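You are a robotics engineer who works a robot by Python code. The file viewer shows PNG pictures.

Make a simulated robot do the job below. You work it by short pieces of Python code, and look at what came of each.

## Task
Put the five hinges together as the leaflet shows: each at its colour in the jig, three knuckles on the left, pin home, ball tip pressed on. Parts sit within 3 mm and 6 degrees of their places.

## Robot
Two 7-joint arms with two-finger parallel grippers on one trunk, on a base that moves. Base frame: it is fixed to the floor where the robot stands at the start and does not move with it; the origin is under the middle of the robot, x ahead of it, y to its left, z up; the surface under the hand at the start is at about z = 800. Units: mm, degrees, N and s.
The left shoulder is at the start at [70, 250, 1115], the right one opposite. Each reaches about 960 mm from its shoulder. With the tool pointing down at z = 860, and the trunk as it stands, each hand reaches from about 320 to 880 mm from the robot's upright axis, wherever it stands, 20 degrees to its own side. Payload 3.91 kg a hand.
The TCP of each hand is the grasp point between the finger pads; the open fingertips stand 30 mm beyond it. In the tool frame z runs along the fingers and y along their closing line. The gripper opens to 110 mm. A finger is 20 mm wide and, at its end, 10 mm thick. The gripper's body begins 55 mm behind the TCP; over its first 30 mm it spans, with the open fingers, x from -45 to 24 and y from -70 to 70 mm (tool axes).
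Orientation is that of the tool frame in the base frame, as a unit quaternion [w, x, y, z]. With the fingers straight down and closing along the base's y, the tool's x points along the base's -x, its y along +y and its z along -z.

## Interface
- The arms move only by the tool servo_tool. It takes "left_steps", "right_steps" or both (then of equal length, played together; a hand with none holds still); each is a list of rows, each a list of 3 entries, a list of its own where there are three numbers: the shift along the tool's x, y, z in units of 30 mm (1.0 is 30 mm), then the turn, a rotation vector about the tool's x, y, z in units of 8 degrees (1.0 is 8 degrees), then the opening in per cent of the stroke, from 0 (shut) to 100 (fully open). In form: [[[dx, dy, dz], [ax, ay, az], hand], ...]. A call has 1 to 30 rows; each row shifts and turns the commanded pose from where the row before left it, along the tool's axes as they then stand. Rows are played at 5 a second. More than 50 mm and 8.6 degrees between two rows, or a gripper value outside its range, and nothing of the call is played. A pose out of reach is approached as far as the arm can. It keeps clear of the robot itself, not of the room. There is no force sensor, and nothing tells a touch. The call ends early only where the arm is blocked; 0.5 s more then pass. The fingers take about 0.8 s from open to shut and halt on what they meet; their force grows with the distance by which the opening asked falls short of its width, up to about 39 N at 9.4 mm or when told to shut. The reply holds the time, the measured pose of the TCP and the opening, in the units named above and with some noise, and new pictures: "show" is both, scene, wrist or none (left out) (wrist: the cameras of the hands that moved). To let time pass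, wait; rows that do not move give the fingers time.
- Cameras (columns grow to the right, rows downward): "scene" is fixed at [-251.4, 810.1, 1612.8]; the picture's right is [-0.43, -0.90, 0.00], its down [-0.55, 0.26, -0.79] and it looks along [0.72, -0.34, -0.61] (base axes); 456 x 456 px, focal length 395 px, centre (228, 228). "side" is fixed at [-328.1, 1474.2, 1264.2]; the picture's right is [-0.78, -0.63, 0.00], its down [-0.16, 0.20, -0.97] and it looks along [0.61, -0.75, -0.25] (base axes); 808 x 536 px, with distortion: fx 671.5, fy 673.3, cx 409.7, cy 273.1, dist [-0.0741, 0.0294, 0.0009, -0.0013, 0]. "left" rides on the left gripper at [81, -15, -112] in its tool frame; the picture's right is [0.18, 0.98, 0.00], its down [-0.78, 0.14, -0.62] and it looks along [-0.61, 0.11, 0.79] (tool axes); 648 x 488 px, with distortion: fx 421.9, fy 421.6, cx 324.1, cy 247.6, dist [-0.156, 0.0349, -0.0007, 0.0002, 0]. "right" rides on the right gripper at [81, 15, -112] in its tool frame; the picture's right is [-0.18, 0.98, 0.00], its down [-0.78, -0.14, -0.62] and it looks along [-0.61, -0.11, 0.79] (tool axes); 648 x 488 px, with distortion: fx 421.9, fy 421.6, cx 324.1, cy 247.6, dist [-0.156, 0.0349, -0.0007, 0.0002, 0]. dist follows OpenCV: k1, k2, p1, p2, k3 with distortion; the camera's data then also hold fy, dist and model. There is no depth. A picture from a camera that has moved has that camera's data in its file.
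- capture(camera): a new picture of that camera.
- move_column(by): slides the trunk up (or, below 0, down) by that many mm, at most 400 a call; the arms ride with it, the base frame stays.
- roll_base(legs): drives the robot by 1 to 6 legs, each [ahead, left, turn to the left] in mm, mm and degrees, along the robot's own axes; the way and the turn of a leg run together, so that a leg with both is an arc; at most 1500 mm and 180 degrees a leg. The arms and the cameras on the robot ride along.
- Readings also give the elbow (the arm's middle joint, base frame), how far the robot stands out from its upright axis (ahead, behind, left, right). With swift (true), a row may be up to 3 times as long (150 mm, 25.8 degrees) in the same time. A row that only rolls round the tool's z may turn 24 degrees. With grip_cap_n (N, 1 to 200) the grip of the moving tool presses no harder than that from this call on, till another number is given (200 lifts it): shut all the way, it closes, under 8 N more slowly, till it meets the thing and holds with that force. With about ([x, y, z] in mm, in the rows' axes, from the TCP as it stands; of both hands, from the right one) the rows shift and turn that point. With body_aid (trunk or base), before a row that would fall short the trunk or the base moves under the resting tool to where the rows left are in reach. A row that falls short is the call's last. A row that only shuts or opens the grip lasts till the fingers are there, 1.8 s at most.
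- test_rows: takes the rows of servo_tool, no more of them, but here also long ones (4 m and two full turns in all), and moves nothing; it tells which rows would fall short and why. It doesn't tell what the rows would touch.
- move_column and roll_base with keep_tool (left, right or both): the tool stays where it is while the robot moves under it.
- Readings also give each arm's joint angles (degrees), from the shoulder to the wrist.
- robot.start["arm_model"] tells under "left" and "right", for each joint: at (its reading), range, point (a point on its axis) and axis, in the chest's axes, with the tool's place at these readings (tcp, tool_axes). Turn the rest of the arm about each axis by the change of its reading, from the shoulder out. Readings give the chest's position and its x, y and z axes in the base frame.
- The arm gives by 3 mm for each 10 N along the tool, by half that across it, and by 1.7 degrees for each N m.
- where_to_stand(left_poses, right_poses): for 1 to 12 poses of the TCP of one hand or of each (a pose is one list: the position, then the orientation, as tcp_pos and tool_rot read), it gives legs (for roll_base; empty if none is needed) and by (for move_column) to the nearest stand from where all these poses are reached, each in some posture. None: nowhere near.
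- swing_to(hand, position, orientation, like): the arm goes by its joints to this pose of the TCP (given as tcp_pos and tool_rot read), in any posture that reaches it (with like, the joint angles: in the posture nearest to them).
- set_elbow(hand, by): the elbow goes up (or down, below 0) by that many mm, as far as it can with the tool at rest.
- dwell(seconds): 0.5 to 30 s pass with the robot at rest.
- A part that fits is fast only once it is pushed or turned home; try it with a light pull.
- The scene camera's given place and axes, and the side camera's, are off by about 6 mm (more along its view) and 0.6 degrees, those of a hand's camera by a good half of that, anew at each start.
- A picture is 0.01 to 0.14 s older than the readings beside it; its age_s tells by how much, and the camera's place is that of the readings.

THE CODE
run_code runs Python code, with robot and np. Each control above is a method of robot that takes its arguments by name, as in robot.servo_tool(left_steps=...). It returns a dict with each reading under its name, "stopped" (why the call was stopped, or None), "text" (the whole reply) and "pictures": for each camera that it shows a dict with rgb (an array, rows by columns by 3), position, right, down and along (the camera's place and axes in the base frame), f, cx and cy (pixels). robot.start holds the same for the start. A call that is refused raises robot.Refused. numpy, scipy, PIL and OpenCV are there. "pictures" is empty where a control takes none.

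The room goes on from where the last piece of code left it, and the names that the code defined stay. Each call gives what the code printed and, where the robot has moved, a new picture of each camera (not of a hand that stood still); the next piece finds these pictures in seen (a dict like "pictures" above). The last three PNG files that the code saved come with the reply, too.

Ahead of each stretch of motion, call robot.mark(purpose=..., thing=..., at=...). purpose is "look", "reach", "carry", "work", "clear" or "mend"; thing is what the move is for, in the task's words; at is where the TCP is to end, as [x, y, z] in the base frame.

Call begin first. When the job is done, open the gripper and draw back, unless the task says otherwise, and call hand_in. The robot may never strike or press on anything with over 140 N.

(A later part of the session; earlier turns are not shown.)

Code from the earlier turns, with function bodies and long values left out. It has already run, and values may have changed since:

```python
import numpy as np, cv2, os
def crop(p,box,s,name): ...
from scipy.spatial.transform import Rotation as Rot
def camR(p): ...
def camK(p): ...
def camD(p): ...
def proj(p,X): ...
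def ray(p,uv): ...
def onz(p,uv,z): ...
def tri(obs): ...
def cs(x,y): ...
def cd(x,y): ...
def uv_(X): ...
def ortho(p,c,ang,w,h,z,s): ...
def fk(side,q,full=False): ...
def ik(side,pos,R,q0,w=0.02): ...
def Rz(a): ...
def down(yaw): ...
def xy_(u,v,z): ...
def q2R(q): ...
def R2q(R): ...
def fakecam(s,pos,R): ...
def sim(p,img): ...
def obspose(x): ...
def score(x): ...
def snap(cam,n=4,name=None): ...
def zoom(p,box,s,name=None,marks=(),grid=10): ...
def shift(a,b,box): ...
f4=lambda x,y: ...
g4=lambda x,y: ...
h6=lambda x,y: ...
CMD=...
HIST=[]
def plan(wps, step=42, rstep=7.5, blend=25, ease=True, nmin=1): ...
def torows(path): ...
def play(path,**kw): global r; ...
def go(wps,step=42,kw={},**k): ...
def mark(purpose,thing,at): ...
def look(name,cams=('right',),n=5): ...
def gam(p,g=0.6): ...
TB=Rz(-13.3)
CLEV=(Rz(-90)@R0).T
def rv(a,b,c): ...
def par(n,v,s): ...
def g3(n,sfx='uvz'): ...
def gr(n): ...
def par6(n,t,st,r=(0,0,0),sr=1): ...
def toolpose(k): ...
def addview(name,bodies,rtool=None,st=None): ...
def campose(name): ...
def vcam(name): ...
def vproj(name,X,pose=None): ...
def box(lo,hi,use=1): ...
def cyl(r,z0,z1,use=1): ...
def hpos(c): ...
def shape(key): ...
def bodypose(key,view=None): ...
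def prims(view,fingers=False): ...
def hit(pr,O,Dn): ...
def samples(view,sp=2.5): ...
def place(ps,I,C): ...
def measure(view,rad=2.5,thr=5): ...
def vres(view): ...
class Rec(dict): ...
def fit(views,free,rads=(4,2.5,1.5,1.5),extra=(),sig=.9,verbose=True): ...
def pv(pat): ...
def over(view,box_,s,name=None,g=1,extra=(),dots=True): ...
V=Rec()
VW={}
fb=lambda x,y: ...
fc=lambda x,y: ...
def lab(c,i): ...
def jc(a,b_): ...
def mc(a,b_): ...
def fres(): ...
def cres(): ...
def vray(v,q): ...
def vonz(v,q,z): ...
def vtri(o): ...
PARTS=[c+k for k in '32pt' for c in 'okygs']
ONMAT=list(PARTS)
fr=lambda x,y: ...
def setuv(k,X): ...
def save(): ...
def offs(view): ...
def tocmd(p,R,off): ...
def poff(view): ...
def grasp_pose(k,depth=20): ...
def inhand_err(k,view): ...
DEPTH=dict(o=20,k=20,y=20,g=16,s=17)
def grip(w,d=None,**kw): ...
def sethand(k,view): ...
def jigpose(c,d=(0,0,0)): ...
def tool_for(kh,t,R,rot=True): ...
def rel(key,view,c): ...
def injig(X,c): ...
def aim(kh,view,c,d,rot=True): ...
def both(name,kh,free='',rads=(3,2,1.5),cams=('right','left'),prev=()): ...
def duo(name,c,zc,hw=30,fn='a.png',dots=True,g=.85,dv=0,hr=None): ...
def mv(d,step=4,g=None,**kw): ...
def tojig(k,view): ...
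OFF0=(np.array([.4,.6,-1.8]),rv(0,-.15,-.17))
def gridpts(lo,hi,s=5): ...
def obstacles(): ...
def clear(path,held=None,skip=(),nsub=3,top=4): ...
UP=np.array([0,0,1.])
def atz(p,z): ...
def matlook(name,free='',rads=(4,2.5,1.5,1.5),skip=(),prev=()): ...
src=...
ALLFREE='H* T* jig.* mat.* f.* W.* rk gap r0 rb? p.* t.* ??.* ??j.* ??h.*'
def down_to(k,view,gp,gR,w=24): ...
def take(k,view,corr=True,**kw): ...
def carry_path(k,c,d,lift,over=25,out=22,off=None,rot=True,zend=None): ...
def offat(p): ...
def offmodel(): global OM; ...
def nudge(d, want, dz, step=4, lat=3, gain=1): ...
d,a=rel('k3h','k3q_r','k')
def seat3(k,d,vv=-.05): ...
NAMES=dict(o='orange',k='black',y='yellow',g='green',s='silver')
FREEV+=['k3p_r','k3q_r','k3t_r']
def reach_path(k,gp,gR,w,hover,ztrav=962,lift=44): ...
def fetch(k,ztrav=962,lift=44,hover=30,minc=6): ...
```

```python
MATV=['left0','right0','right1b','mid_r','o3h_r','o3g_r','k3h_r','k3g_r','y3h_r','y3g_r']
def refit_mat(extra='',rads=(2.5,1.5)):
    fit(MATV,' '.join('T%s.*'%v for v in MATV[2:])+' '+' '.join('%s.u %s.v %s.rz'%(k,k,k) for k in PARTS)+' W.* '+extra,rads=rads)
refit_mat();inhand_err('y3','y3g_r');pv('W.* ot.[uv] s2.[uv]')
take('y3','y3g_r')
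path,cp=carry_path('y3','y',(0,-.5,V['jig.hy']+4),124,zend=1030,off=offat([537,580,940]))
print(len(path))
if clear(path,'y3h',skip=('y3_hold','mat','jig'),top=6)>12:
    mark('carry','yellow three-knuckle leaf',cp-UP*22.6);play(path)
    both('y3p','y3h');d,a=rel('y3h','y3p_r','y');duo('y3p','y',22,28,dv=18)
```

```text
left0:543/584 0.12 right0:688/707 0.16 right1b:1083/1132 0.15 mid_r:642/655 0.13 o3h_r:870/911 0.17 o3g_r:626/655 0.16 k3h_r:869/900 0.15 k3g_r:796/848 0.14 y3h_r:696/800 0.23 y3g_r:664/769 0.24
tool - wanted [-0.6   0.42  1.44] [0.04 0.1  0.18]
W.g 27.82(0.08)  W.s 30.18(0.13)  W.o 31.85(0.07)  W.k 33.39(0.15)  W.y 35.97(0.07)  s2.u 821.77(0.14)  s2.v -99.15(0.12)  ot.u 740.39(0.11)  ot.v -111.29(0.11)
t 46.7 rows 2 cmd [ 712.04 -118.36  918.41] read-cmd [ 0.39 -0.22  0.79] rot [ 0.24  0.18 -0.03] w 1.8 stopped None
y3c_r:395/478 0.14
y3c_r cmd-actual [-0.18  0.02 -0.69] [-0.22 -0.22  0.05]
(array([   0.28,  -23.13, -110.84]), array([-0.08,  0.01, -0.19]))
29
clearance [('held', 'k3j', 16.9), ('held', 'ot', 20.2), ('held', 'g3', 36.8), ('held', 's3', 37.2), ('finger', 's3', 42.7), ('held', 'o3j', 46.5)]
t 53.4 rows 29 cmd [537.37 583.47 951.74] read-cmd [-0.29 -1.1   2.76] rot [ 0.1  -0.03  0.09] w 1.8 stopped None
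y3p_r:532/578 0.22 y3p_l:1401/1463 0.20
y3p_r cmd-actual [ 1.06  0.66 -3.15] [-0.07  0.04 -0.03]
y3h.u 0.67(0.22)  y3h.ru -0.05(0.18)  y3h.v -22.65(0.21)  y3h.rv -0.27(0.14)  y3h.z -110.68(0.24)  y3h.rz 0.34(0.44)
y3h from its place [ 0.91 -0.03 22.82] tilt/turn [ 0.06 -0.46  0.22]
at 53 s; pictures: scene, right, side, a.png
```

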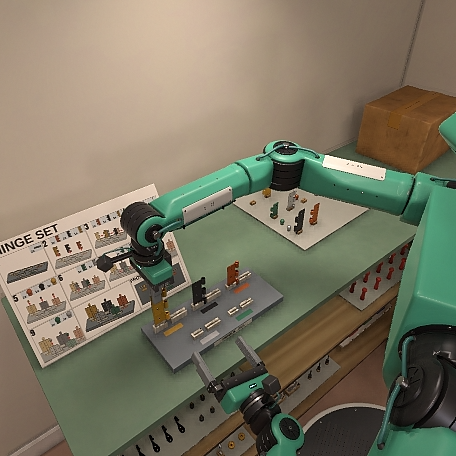

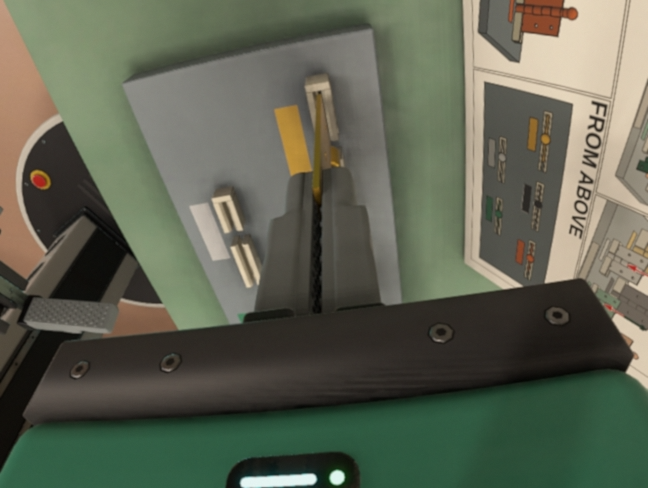

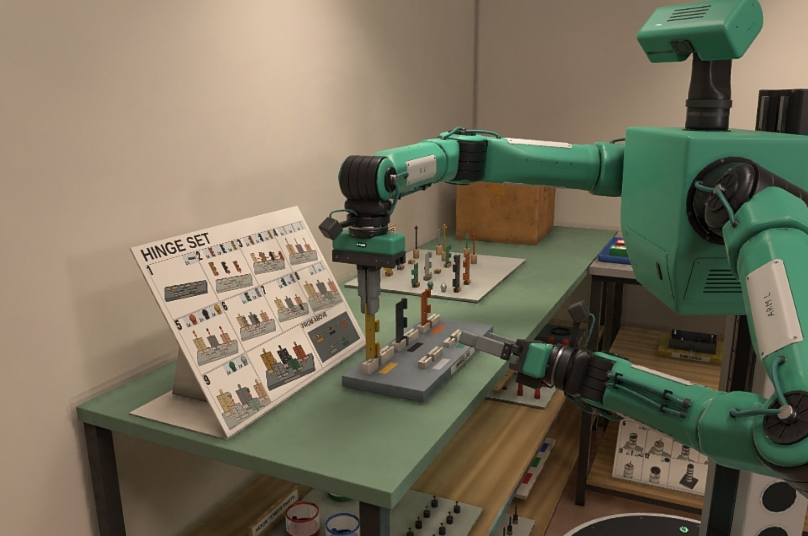

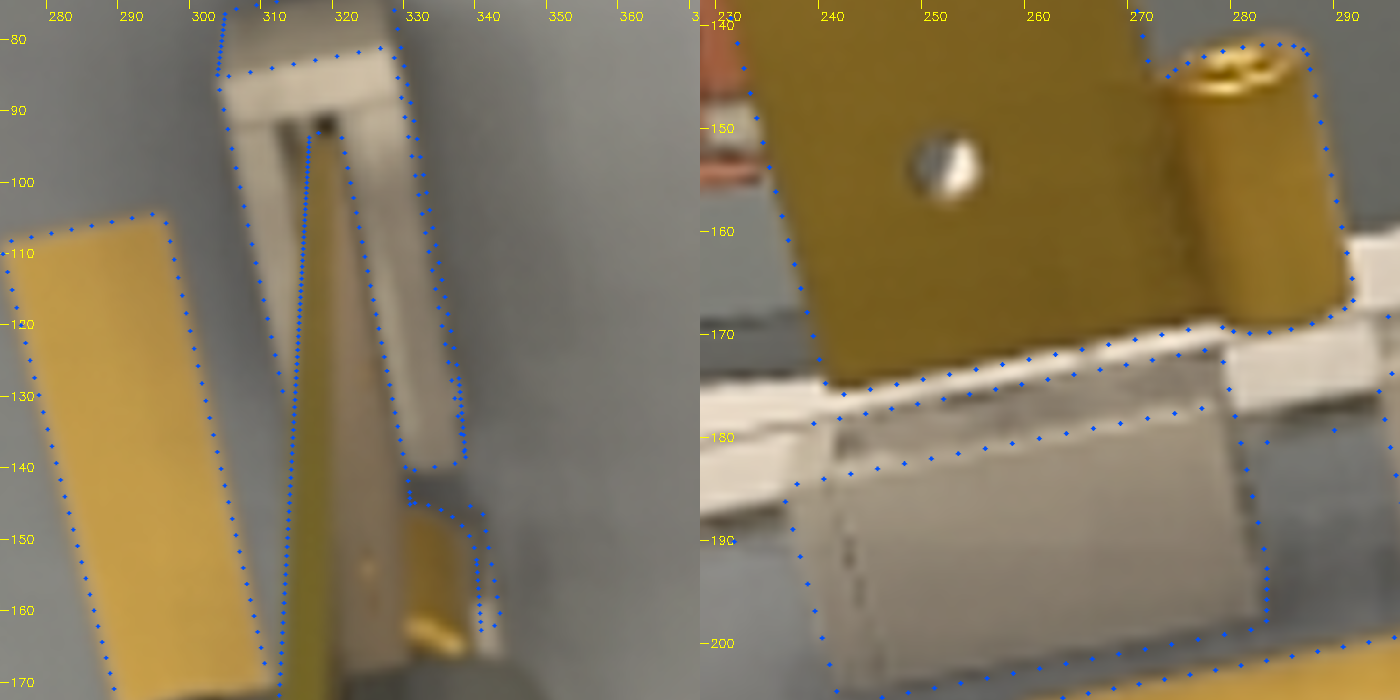

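```python
def sethand(k,view):
    t,R=bodypose(k);p,Rt=toolpose(view);F=Rt@CLEV;d=F.T@(t-p);a=Rot.from_matrix(F.T@R).as_rotvec(degrees=True)
    par6(k+'h',(.1,d[1],d[2]),(.2,.5,.4),r=(a[0],0,0),sr=(.4,.15,.2));return d,a
for n,m,s in(('u',.1,.2),('rv',0,.15),('rz',0,.2)):
    for k in('o3h','k3h','y3h'): par(k+'.'+n,m,s)
for c,W in zip('gsoky',(28,30,32,34,36)): par('W.'+c,W-.1,.1)
views=['left0','left1b','left2','right0','right1b','mid_r','o3h_r','side0','scene2','o3g_r','o3p_r','o3p_l','o3t_r','o3t_l','k3h_r','k3g_r','k3p_r','k3p_l','k3t_r','k3t_l','y3h_r','y3g_r','y3p_r','y3p_l']
fit(views,ALLFREE,rads=(2,1.5),extra=(fres,))
pv('Hr* Hl*');pv('jig.* W.* T rk gap r0');pv('y3h.*');d,a=rel('y3h','y3p_r','y');rel('o3j',None,'o');rel('k3j',None,'k');duo('y3p','y',22,28,dv=18);save()
```

```text
left0:542/582 0.14 left1b:176/187 0.11 left2:1127/1152 0.15 right0:684/705 0.17 right1b:1082/1131 0.16 mid_r:647/662 0.13 o3h_r:888/924 0.19 side0:912/980 0.22 scene2:623/648 0.18 o3g_r:623/653 0.15 o3p_r:651/703 0.16 o3p_l:1164/1197 0.15 o3t_r:903/955 0.18 o3t_l:1110/1145 0.15 k3h_r:871/907 0.14 k3g_r:803/853 0.14 k3p_r:856/920 0.19 k3p_l:1256/1328 0.16 k3t_r:969/1076 0.18 k3t_l:1219/1273 0.16 y3h_r:718/805 0.19 y3g_r:685/778 0.23 y3p_r:532/580 0.21 y3p_l:1398/1460 0.17
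Hleft.u -2.45(0.47)  Hleft.ru -0.07(0.05)  Hleft.v -0.39(0.46)  Hleft.rv -0.05(0.05)  Hleft.z -0.97(0.44)  Hleft.rz -0.22(0.04)  Hright.u 1.39(0.19)  Hright.ru -0.07(0.04)  Hright.v 0.47(0.13)  Hright.rv -0.11(0.04)  Hright.z 0.56(0.25)  Hright.rz 0.03(0.04)
jig.u 537.25(0.26)  jig.ru 0.00(0.02)  jig.v 450.56(0.24)  jig.rv -0.01(0.03)  jig.z 821.07(0.29)  jig.rz 0.32(0.03)  jig.u0 -114.83(0.12)  jig.u1 34.46(0.07)  jig.v0 -179.24(0.25)  jig.v1 169.51(0.17)  jig.d 74.97(0.07)  jig.vo -109.94(0.13)  jig.vy 110.05(0.12)  jig.vg -55.06(0.09)  jig.vs 55.01(0.09)  jig.hw 6.66(0.02)  jig.g 6.13(0.04)  jig.lu 21.97(0.03)  jig.lw 6.98(0.02)  jig.ll 24.99(0.04)  jig.vk 0.00(0.00)  jig.lz 0.77(0.04)  W.g 27.85(0.07)  jig.hg 10.87(0.05)  jig.Lg 32.19(0.10)  jig.Rg 43.92(0.16)  W.s 29.99(0.08)  jig.hs 12.93(0.05)  jig.Ls 34.19(0.10)  jig.Rs 45.97(0.14)  W.o 31.86(0.05)  jig.ho 14.87(0.09)  jig.Lo 36.32(0.14)  jig.Ro 48.02(0.21)  W.k 33.83(0.06)  jig.hk 16.70(0.07)  jig.Lk 38.38(0.12)  jig.Rk 50.05(0.13)  W.y 35.94(0.06)  jig.hy 18.66(0.06)  jig.Ly 40.19(0.16)  jig.Ry 52.00(0.14)  T 2.31(0.06)  rk 5.38(0.02)  gap 1.27(0.07)  r0 6.49(0.04)
y3h.u 0.15(0.13)  y3h.ru -0.07(0.18)  y3h.v -22.84(0.24)  y3h.rv -0.04(0.10)  y3h.z -110.74(0.27)  y3h.rz -0.00(0.17)
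y3h from its place [ 0.42 -0.02 23.02] tilt/turn [ 0.05 -0.24 -0.13]
o3j from its place [ 0.16 -0.55  0.3 ] tilt/turn [-0.13  0.    0.05]
k3j from its place [-0.25 -0.45  0.37] tilt/turn [-0.09  0.   -0.06]
at 53 s; pictures: a.png
```

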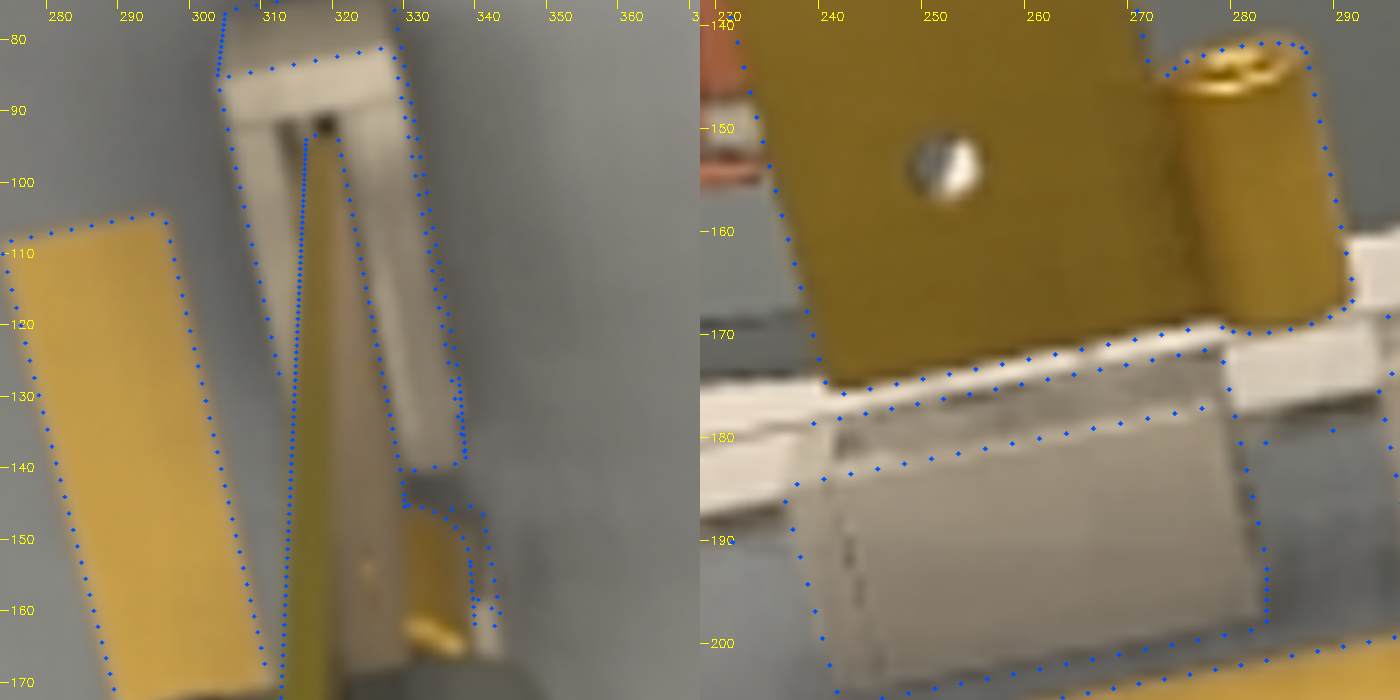

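```python
def enter3(k,d):
    c=k[0];h=V['jig.h'+c];nudge(d,(0,-.62),d[2]-(h-3),lat=2.5);both(k+'q',k+'h');d,a=rel(k+'h',k+'q_r',c)
    if d[2]<h-1.8 and abs(a).max()<1: seat3(k,d,vv=.15)
    else: duo(k+'q',c,h+3,28,dv=17)
enter3('y3',d)
```

```text
t 54.5 rows 4 cmd [536.95 582.87 944.37] read-cmd [-0.79 -0.9   3.33] rot [ 0.1  -0.03  0.09] w 1.8 stopped None
y3q_r:508/553 0.20 y3q_l:1371/1427 0.16
y3q_r cmd-actual [ 0.53  0.63 -3.5 ] [-0.05  0.04 -0.02]
y3h.u 0.01(0.13)  y3h.ru -0.07(0.18)  y3h.v -22.91(0.21)  y3h.rv 0.03(0.10)  y3h.z -110.81(0.23)  y3h.rz 0.07(0.17)
y3h from its place [ 0.24 -1.1  15.96] tilt/turn [ 0.02 -0.16 -0.07]
t 55.7 rows 5 cmd [536.78 584.11 928.21] read-cmd [-0.27 -0.69  4.19] rot [ 0.1  -0.03  0.09] w 1.8 stopped None
y3s_r:487/526 0.20 y3s_l:1339/1398 0.16
y3s_r cmd-actual [ 0.1   0.9  -4.15] [-0.06 -0.04 -0.01]
y3h.u 0.00(0.14)  y3h.ru -0.12(0.21)  y3h.v -22.90(0.24)  y3h.rv 0.02(0.11)  y3h.z -110.77(0.24)  y3h.rz 0.06(0.18)
y3h from its place [ 0.34 -0.1   0.48] tilt/turn [-0.02 -0.09 -0.07]
t 56.4 rows 1 cmd [536.78 584.11 928.21] read-cmd [-0.83 -2.2   1.99] rot [0.03 0.06 0.09] w 24.1 stopped None
y3t_r:711/748 0.26 y3t_l:1344/1397 0.16
y3t_r cmd-actual [-0.38  1.26 -2.27] [ 0.01 -0.15 -0.07]
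y3j from its place [ 0.22 -0.05  0.42] tilt/turn [ 0.14 -0.08 -0.06]
at 56 s; pictures: scene, right, side, a.png
```

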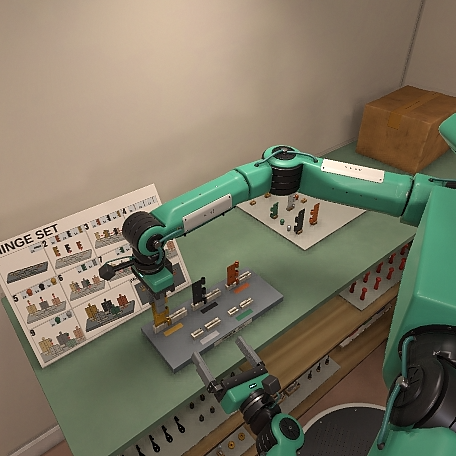

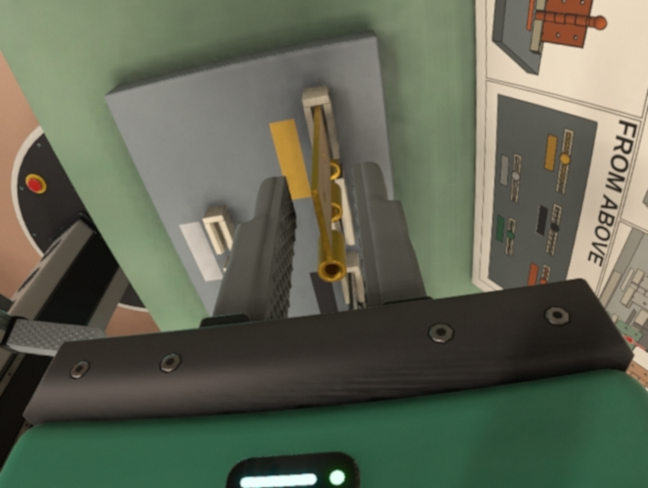

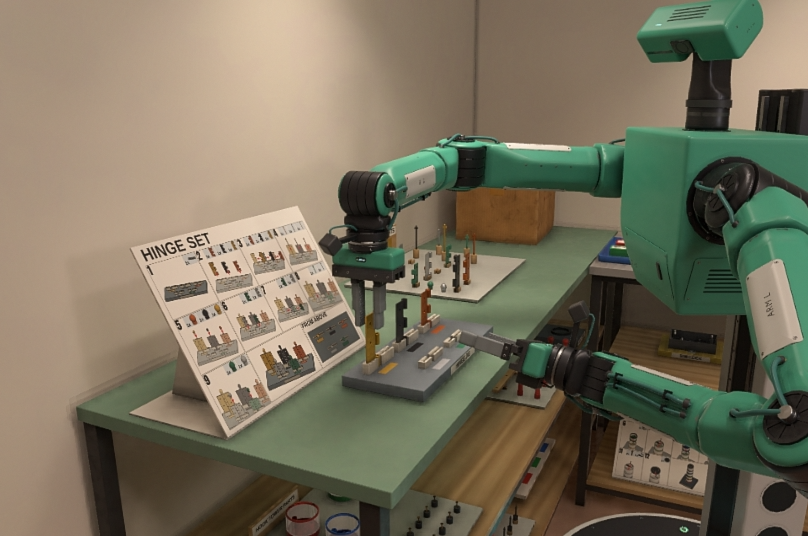

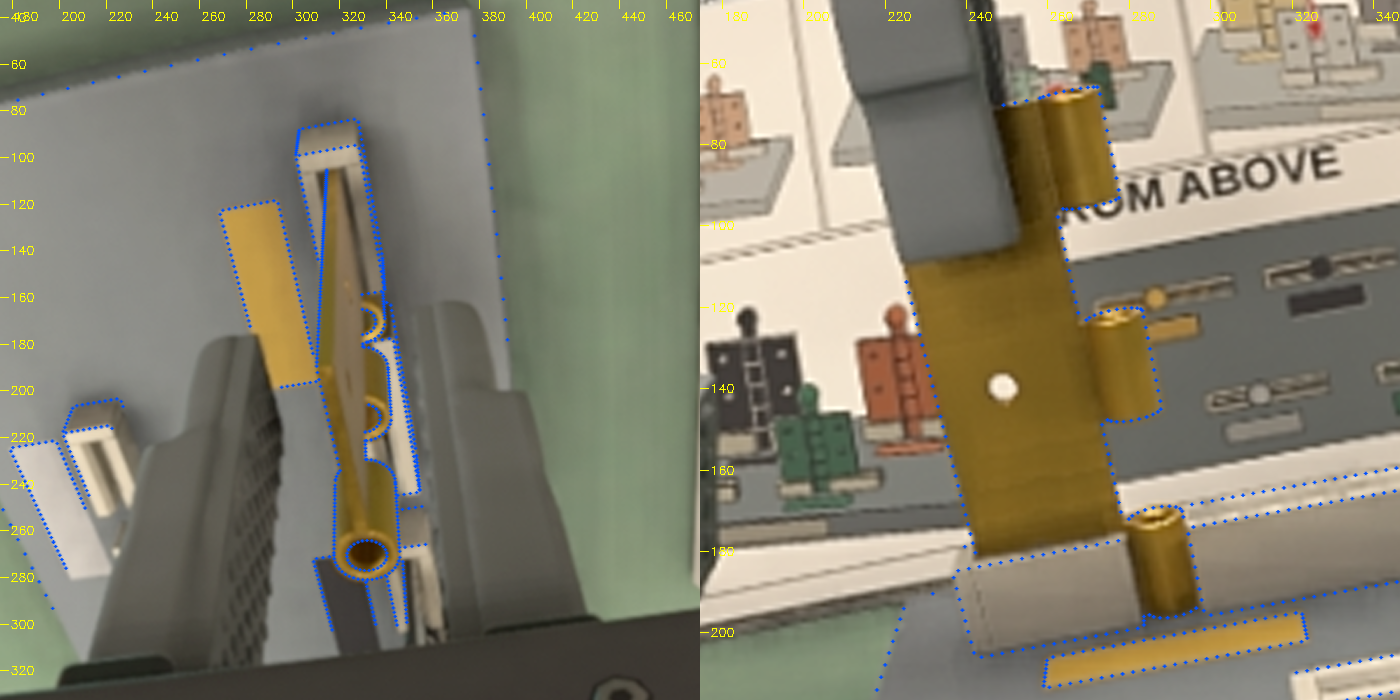

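```python
FREEV+=['y3p_r','y3q_r','y3t_r'];offmodel()
v=fetch('o2',ztrav=962)
over(v,(0,0,648,330),2.2,'a.png');
```

```text
clearance [('finger', 'y3j', 10.6), ('finger', 'o2', 14.4), ('finger', 'k3j', 32.6), ('finger', 'k2', 37.4)]
t 61.6 rows 21 cmd [599.67 -49.36 926.72] read-cmd [ 0.21 -2.84  0.78] rot [ 0.29  0.03 -0.09] w 24.1 stopped None
o2h_r:457/477 0.29
o2h_r cmd-actual [-0.11  2.39 -0.61] [-0.22 -0.02  0.05]
o2.u 599.61(0.11)  o2.ru -0.00(0.09)  o2.v -30.67(0.18)  o2.rv -0.05(0.16)  o2.z 0.11(0.11)  o2.rz 2.05(0.23)
clearance [('finger', 'o2', 8.6), ('finger', 'k2', 51.3), ('finger', 'mat', 61.3), ('body', 'o2', 66.2)]
t 62.6 rows 3 cmd [600.12 -47.95 897.56] read-cmd [ 0.59 -0.75 -0.26] rot [0.3  0.09 0.13] w 24.1 stopped None
o2g_r:514/584 0.22 o2h_r:457/477 0.32
o2g_r cmd-actual [-0.81  0.96  0.71] [-0.24 -0.14 -0.19]
tool - wanted [ 0.74  1.36 -1.32] [0.03 0.12 0.22]
at 63 s; pictures: scene, right, side, a.png
```

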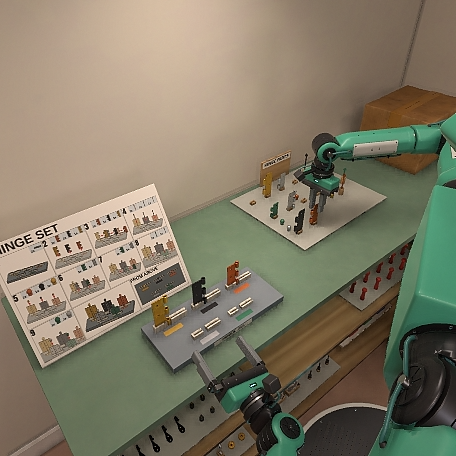

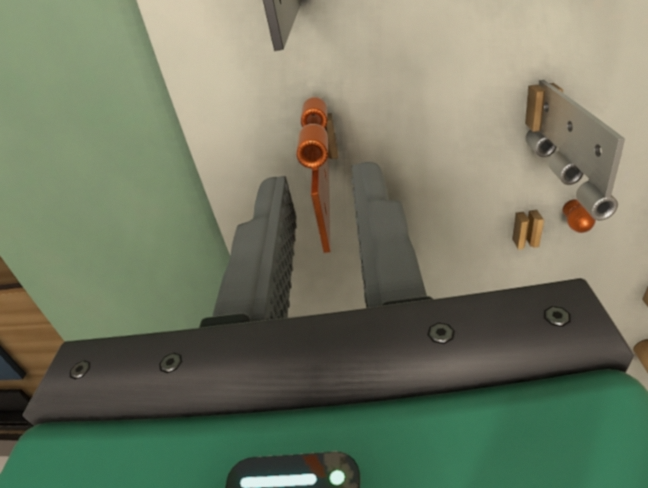

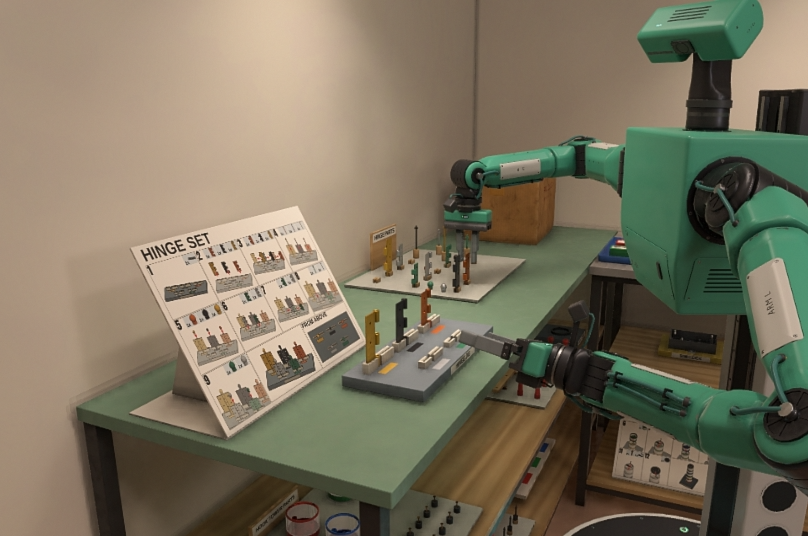

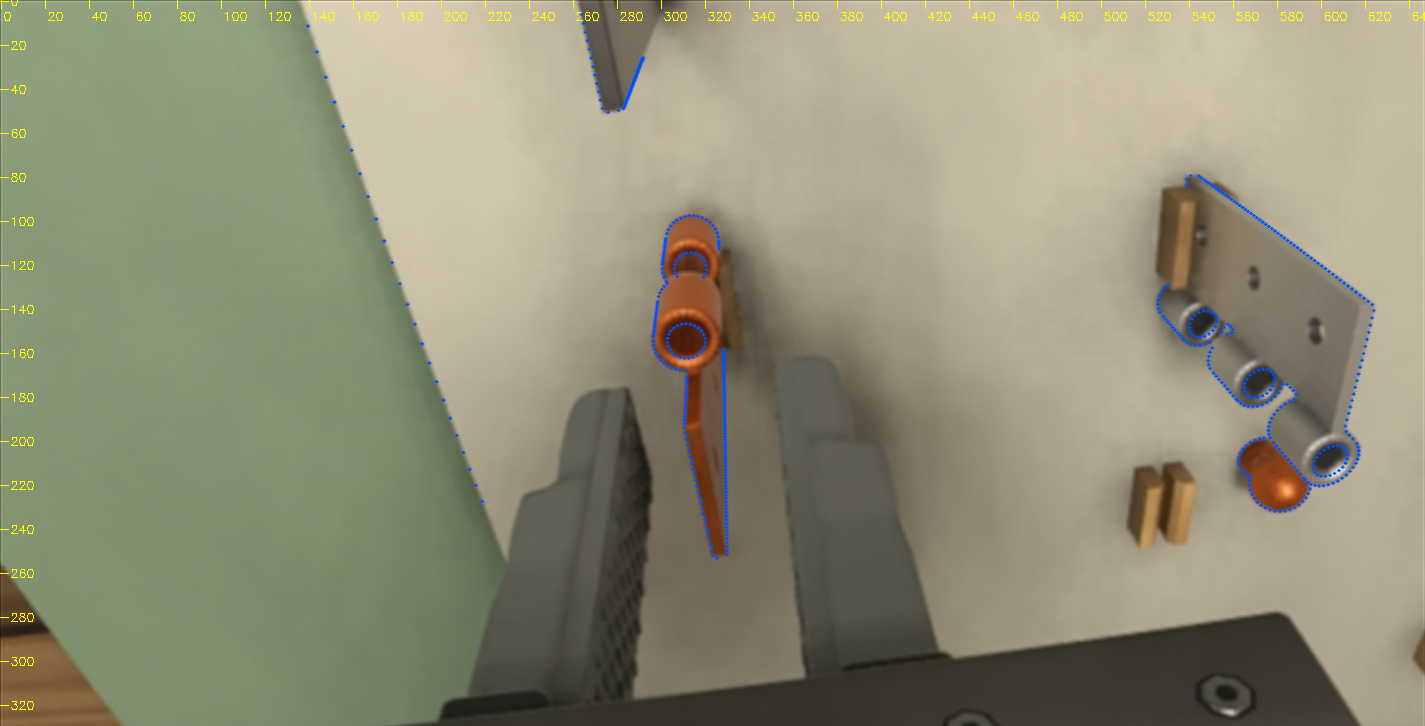

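```python
def take(k,view,**kw):
    p,R=toolpose(view);gp,gR=grasp_pose(k,DEPTH[k[0]]);e=gp-p
    grip(0,(e[0]*.75,e[1]*.75,0) if abs(e[0])>.45 or abs(e[1])>1. else None,**kw)
    v=matlook(k+'c',skip=(k,));print(sethand(k,v));VW[v]['bodies'].append(k+'h');ONMAT.remove(k);return v
def down_to(k,view,gp,gR,w=24):
    o=offs(view);m=offat(gp);off=(.5*o[0]+.5*m[0],Rot.from_matrix([o[1],m[1]]).mean().as_matrix())
    cp,cR=tocmd(gp,gR,off);h=CMD['p'][2]-cp[2]
    return plan([(cp+UP*h*.6,cR,w,22),(cp,cR,w,12)])
MATV+=['o2h_r','o2g_r'];refit_mat();inhand_err('o2','o2g_r')
take('o2','o2g_r')
def carry2(k,lift,zend=None,minc=2.5):
    c=k[0];h=V['jig.h'+c]
    path,cp=carry_path(k,c,(0,-14.5,h+4),lift,zend=zend,off=offat(jigpose(c,(0,-30,110))[0]));print(len(path))
    if clear(path,k+'h',skip=(k+'_hold','mat','jig'),top=6)<minc: return None,path,cp
    return True,path,cp
ok,path,cp=carry2('o2',112)
```

```text
left0:544/583 0.12 right0:687/705 0.18 right1b:1081/1131 0.16 mid_r:646/662 0.14 o3h_r:897/932 0.19 o3g_r:620/655 0.16 k3h_r:875/910 0.14 k3g_r:802/857 0.13 y3h_r:720/807 0.19 y3g_r:687/781 0.24 o2h_r:459/477 0.26 o2g_r:523/584 0.21
tool - wanted [ 0.76  1.2  -1.28] [0.06 0.11 0.41]
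t 63.3 rows 2 cmd [599.55 -48.85 897.56] read-cmd [ 0.37 -0.59  0.14] rot [0.3  0.09 0.13] w 1.4 stopped None
o2c_r:326/358 0.21
o2c_r cmd-actual [-0.51  0.89  0.7 ] [-0.33 -0.17 -0.16]
(array([  0.54,  19.23, -88.7 ]), array([-0.13, -0.19, -0.43]))
17
clearance [('held', 'o3j', 3.2), ('finger', 'o3j', 18.0), ('held', 'k2', 24.3), ('finger', 'k2', 51.2), ('held', 'st', 64.9), ('body', 'k2', 69.4)]
at 63 s; pictures: scene, right, side
```

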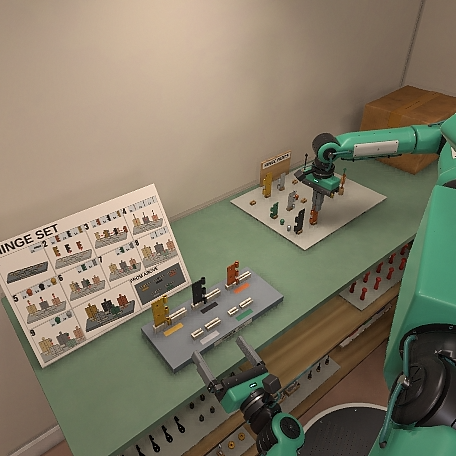

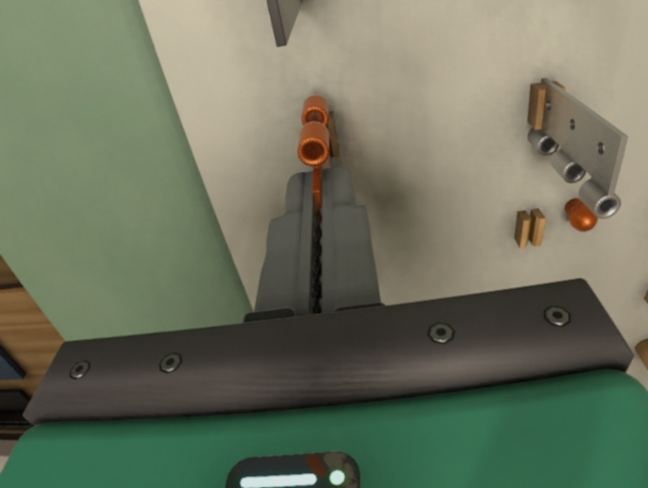

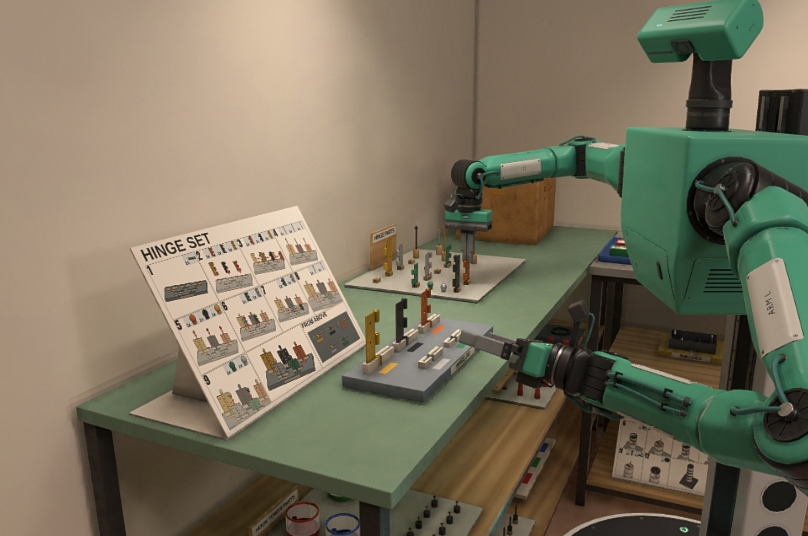

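```python
def carry_path(k,c,d,lift,over=25,out=22,off=None,rot=True,zend=None,side=(0,0,0)):
    cp,cR=tocmd(*tool_for(k+'h',*jigpose(c,d),rot=rot),off or OFF0);p0=CMD['p'];zt=p0[2]+lift;sv=TB.T@np.array(side,float)
    e=atz(cp,zend or cp[2]+over)+sv;a=atz(p0,zt);m=a+(e-a)*.6;m[2]=max(zt,e[2])
    path=plan([(p0+UP*out,None,None,14),(a,None,None,36),(m,None,None,44),(e,cR,None,38),(cp+UP*9+sv*.3,cR,None,22),(cp,cR,None,7)])
    return path+[path[-1]],cp
def carry2(k,lift,zend=None,minc=4):
    c=k[0];h=V['jig.h'+c]
    path,cp=carry_path(k,c,(0,-16.5,h+4),lift,zend=zend,off=offat(jigpose(c,(0,-30,110))[0]),side=(0,-12,0));print(len(path))
    if clear(path,k+'h',skip=(k+'_hold','mat','jig'),top=6)<minc: return
    mark('carry',NAMES[c]+' two-knuckle leaf',cp-UP*(h+3.6)+TB.T@[0,16.5,0]);play(path)
    both(k+'p',k+'h');d,a=rel(k+'h',k+'p_r',c);duo(k+'p',c,V['H.'+c]*.55,V['H.'+c]*.65,dv=-8);return d,a
d,a=carry2('o2',112)
```

```text
17
clearance [('held', 'o3j', 5.2), ('finger', 'o3j', 20.0), ('held', 'k2', 24.4), ('finger', 'k2', 51.2), ('held', 'st', 64.9), ('body', 'k2', 69.5)]
t 67.4 rows 17 cmd [538.1  305.44 926.27] read-cmd [-0.55 -1.86  1.83] rot [ 0.23 -0.07 -0.01] w 1.4 stopped None
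o2p_r:661/710 0.25 o2p_l:1475/1507 0.14
o2p_r cmd-actual [ 0.24  0.68 -1.23] [-0.22  0.12 -0.02]
o2h.u 0.08(0.09)  o2h.ru -0.02(0.21)  o2h.v 19.22(0.20)  o2h.rv 0.02(0.10)  o2h.z -88.79(0.21)  o2h.rz -0.05(0.17)
o2h from its place [  0.32 -16.18  17.74] tilt/turn [ 0.28 -0.24 -0.16]
at 67 s; pictures: scene, right, side, a.png
```

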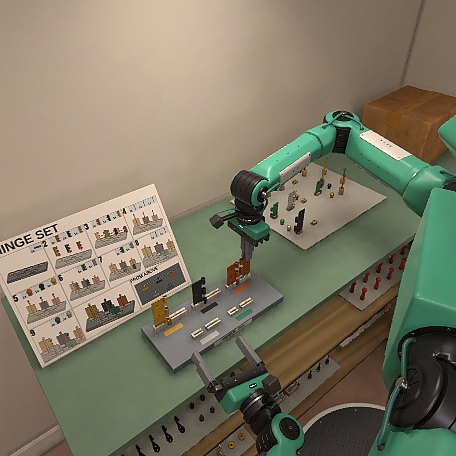

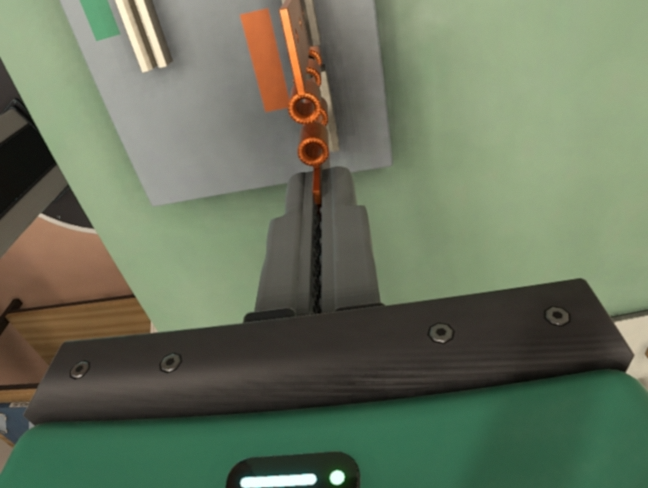

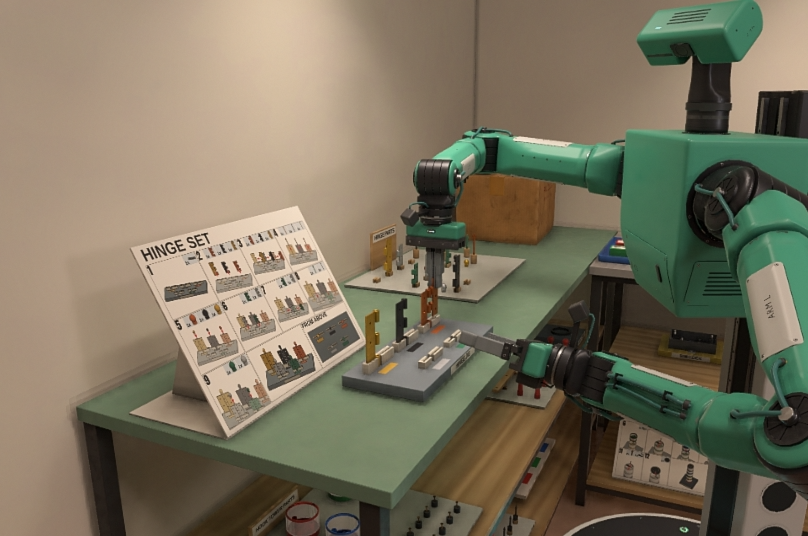

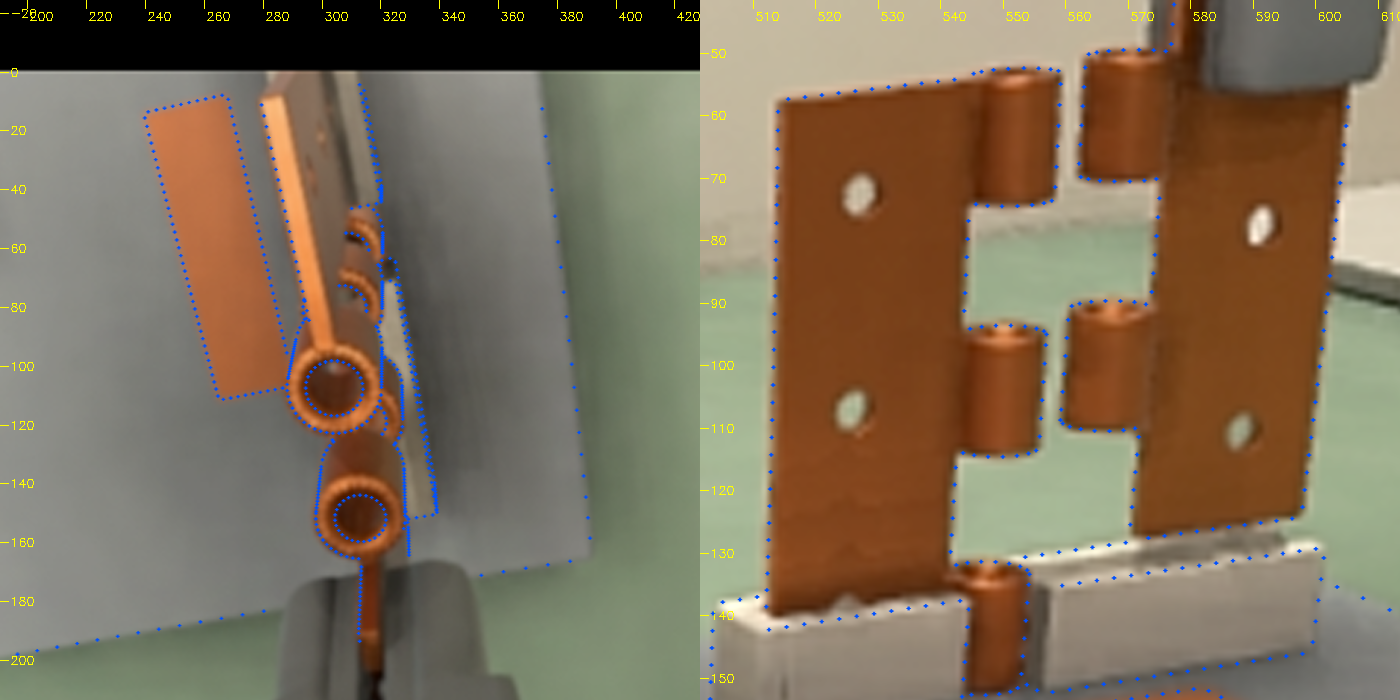

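```python
def lower2(k,view):
    c=k[0];h=V['jig.h'+c];d,_=rel(k+'h',view,c)
    p1,R1_=aim(k+'h',view,c,(0,-15.5,h+.5));p2,_=aim(k+'h',view,c,(0,-13.5,.8))
    go([(p1,R1_,None,2.5),(p2,R1_,None,5.5)]);both(k+'q',k+'h',free=c+'3j.*');d,a=rel(k+'h',k+'q_r',c);rel(c+'3j',None,c);duo(k+'q',c,V['H.'+c]*.55,V['H.'+c]*.55,dv=-5);return d,a
d,a=lower2('o2','o2p_r')
```

```text
o2h from its place [  0.32 -16.18  17.74] tilt/turn [ 0.28 -0.24 -0.16]
t 68.8 rows 5 cmd [538.19 308.55 909.42] read-cmd [-0.71 -0.95  1.38] rot [-0.01  0.16 -0.01] w 1.4 stopped None
o2q_r:674/723 0.26 o2q_l:1445/1477 0.16
o2q_r cmd-actual [ 0.17  1.01 -0.81] [-0.02 -0.04  0.12]
o2h.u 0.03(0.12)  o2h.ru 0.03(0.26)  o2h.v 19.33(0.26)  o2h.rv -0.04(0.11)  o2h.z -88.59(0.23)  o2h.rz 0.02(0.19)
o2h from its place [ -0.2  -14.04   0.51] tilt/turn [-0.15  0.11 -0.06]
o3j from its place [-0.07 -0.7   0.23] tilt/turn [-0.5   0.42  0.29]
at 69 s; pictures: scene, right, side, a.png
```

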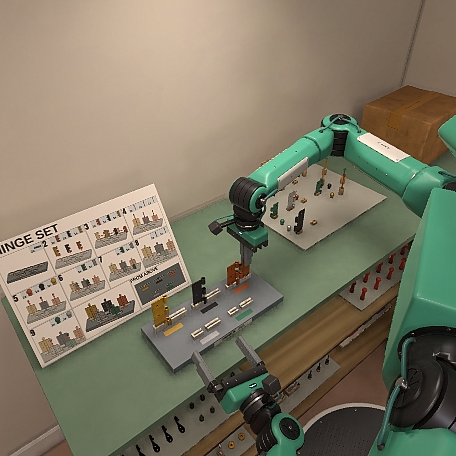

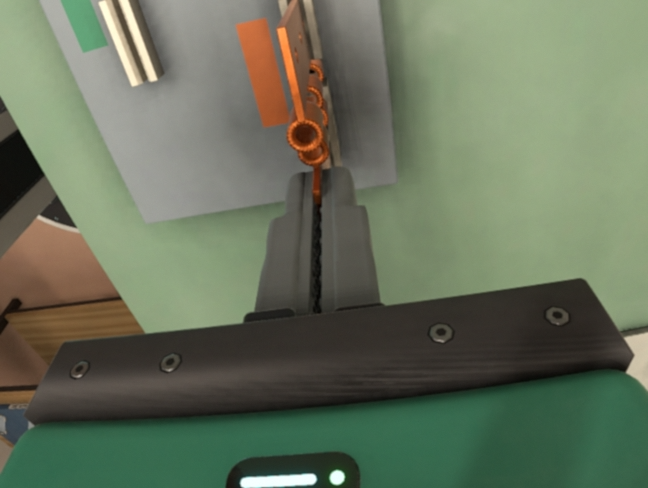

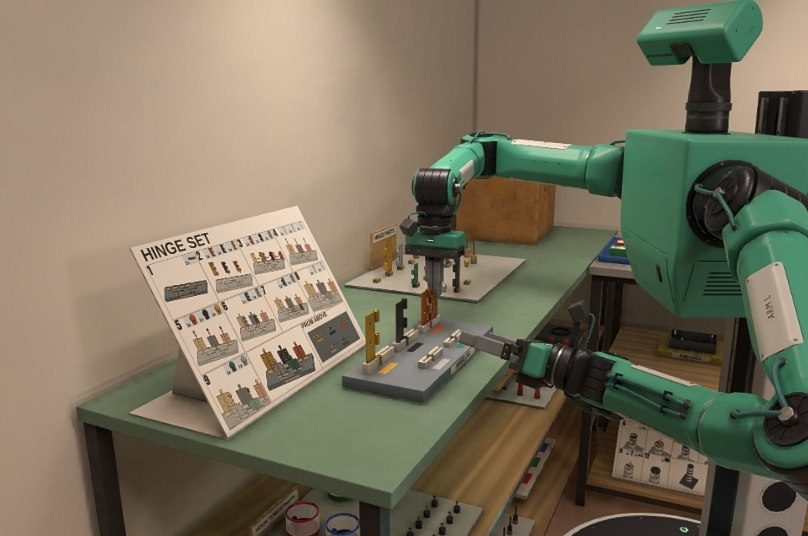

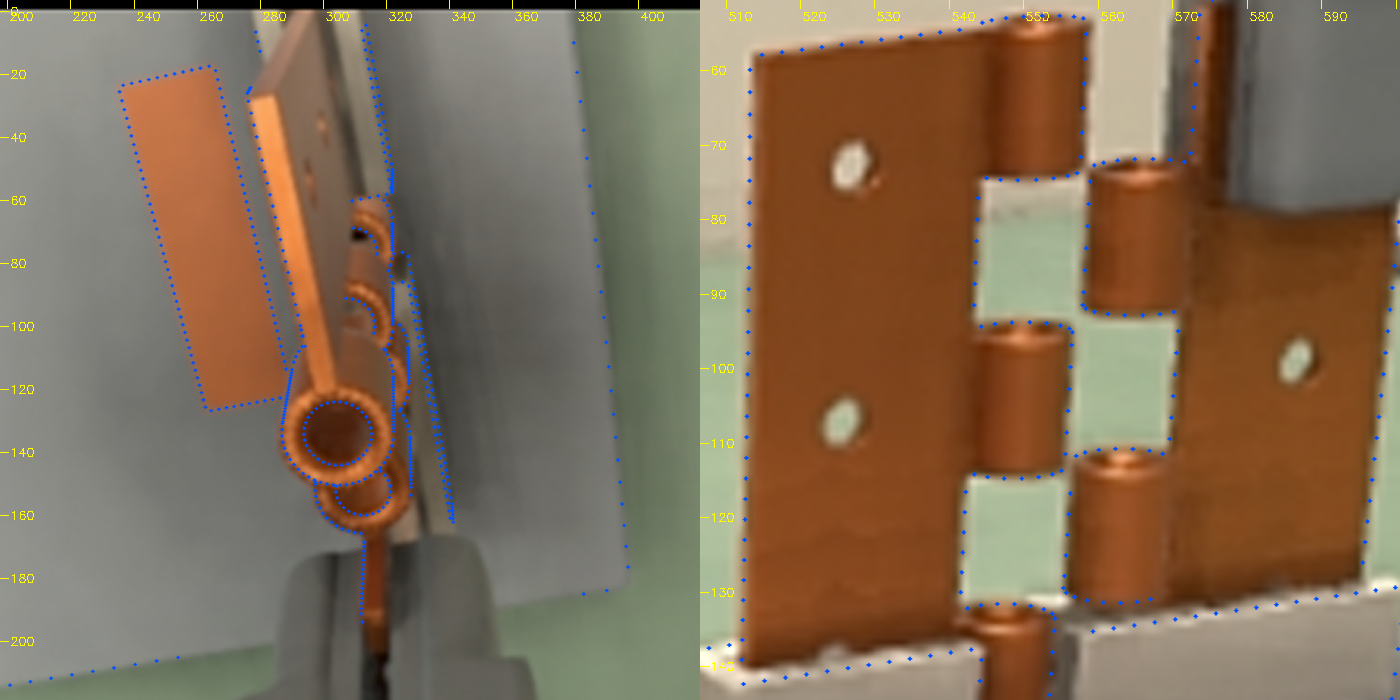

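```python
src=src.replace("*V['rb2' if k=='2' else 'rb3'],1))","*V['rb2' if k=='2' else 'rb3'],0))")
exec(src)
def standing(key,c,d):
    t,R=jigpose(c,d);par6(key,t,(.4,.5,.15),r=(0,0,V['jig.rz']),sr=(.12,.25,.6))
standing('o3j','o',(.16,-.5,.35));standing('k3j','k',(-.25,-.45,.35));standing('y3j','y',(.22,-.05,.35))
vs=['o2q_r','o2q_l','o2p_r','o2p_l','o3t_r','o3t_l']
fit(vs,' '.join('T%s.*'%v for v in vs)+' o2h.* o3j.* gap rk',rads=(2.5,1.5,1.5));d,a=rel('o2h','o2q_r','o');rel('o3j',None,'o');pv('gap rk o2h.*');duo('o2q','o',60,24,dv=-5)
```

```text
o2q_r:623/658 0.28 o2q_l:1446/1477 0.16 o2p_r:604/633 0.24 o2p_l:1474/1505 0.15 o3t_r:856/906 0.17 o3t_l:1111/1145 0.15
o2h from its place [ -0.15 -14.1    0.52] tilt/turn [-0.05  0.07 -0.12]
o3j from its place [ 0.11 -0.51  0.3 ] tilt/turn [-0.12  0.15  0.08]
rk 5.38(0.03)  gap 1.02(0.11)  o2h.u 0.07(0.09)  o2h.ru 0.11(0.20)  o2h.v 19.31(0.18)  o2h.rv 0.01(0.09)  o2h.z -88.73(0.17)  o2h.rz -0.02(0.17)
at 69 s; pictures: a.png
```

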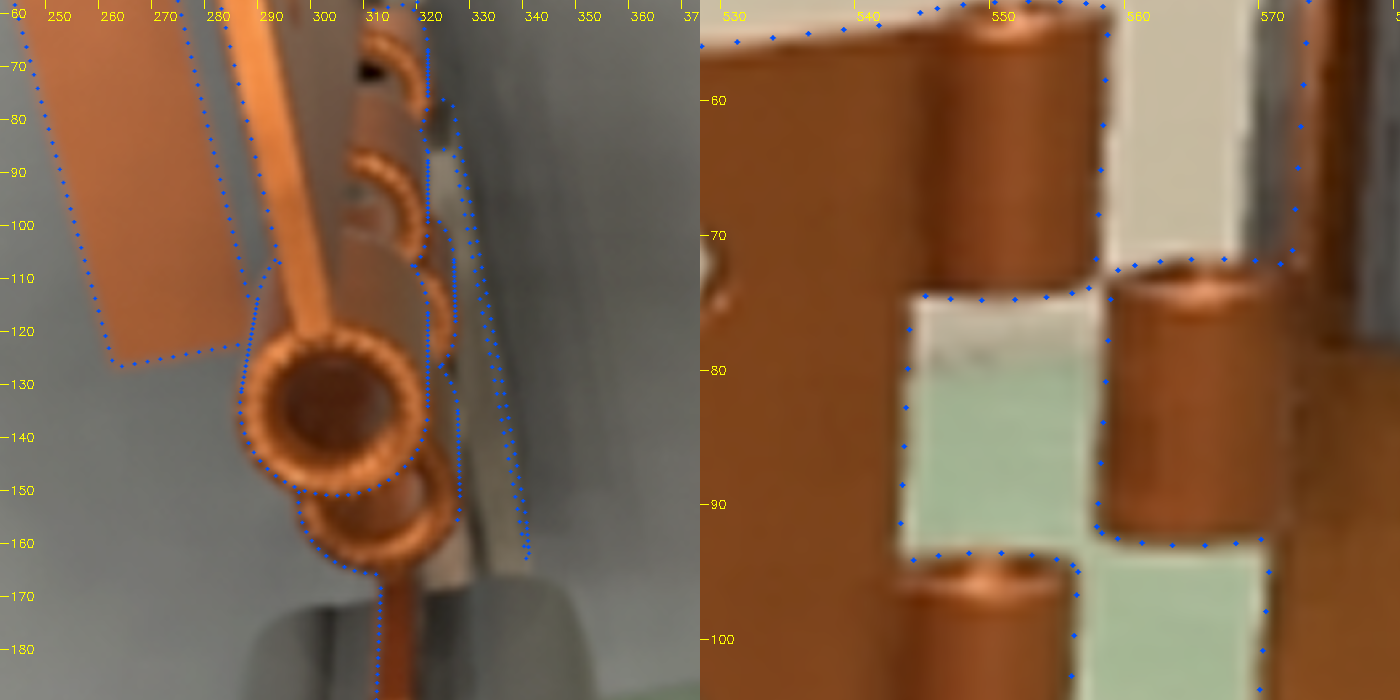

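```python
def axis_diff(ka,kb,view,c):
    H=V['H.'+c];o=[]
    for z in(.3*H,.7*H):
        ta,Ra=bodypose(ka,view);tb,Rb=bodypose(kb,view);o.append(gr('jig').T@(ta+Ra[:,2]*z-tb-Rb[:,2]*z))
    print('bore offset low/high',o[0],o[1]);return np.mean(o,0)
def slide2(k,view):
    c=k[0];e=axis_diff(k+'h',c+'3j',view,c);p0=CMD['p'].copy();tg=p0+TB.T@gr('jig')@np.array([-e[0]*.5,-e[1]+.1,.15-e[2]])
    mark('work',NAMES[c]+' two-knuckle leaf',tg)
    go([(p0+(tg-p0)*.85,None,None,4.5),(tg,None,None,2)]);both(k+'s',k+'h',free=c+'3j.*',rads=(2,1.5,1.5));rel(k+'h',k+'s_r',c);rel(c+'3j',None,c);e=axis_diff(k+'h',c+'3j',k+'s_r',c)
    duo(k+'s',c,V['H.'+c]*.6,V['H.'+c]*.5,dv=0,dots=False,hr=25);return e
e=slide2('o2','o2q_r')
```

```text
bore offset low/high [ -0.28 -13.62   0.22] [ -0.33 -13.66   0.22]
t 70.1 rows 5 cmd [538.27 322.29 909.36] read-cmd [-1.22 -1.74  1.14] rot [-0.1   0.09 -0.01] w 1.4 stopped None
o2s_r:691/753 0.19 o2s_l:1396/1424 0.16
o2s_r cmd-actual [ 0.5   1.17 -0.78] [0.06 0.03 0.1 ]
o2h.u 0.16(0.14)  o2h.ru -0.10(0.34)  o2h.v 19.22(0.29)  o2h.rv 0.02(0.13)  o2h.z -88.85(0.27)  o2h.rz -0.00(0.20)
o2h from its place [-0.14 -0.69  0.13] tilt/turn [-0.37  0.09 -0.06]
o3j from its place [ 0.27 -0.41  0.24] tilt/turn [-0.03  0.11  0.4 ]
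bore offset low/high [-0.42 -0.14 -0.1 ] [-0.43  0.05 -0.1 ]
at 70 s; pictures: scene, right, side, a.png
```

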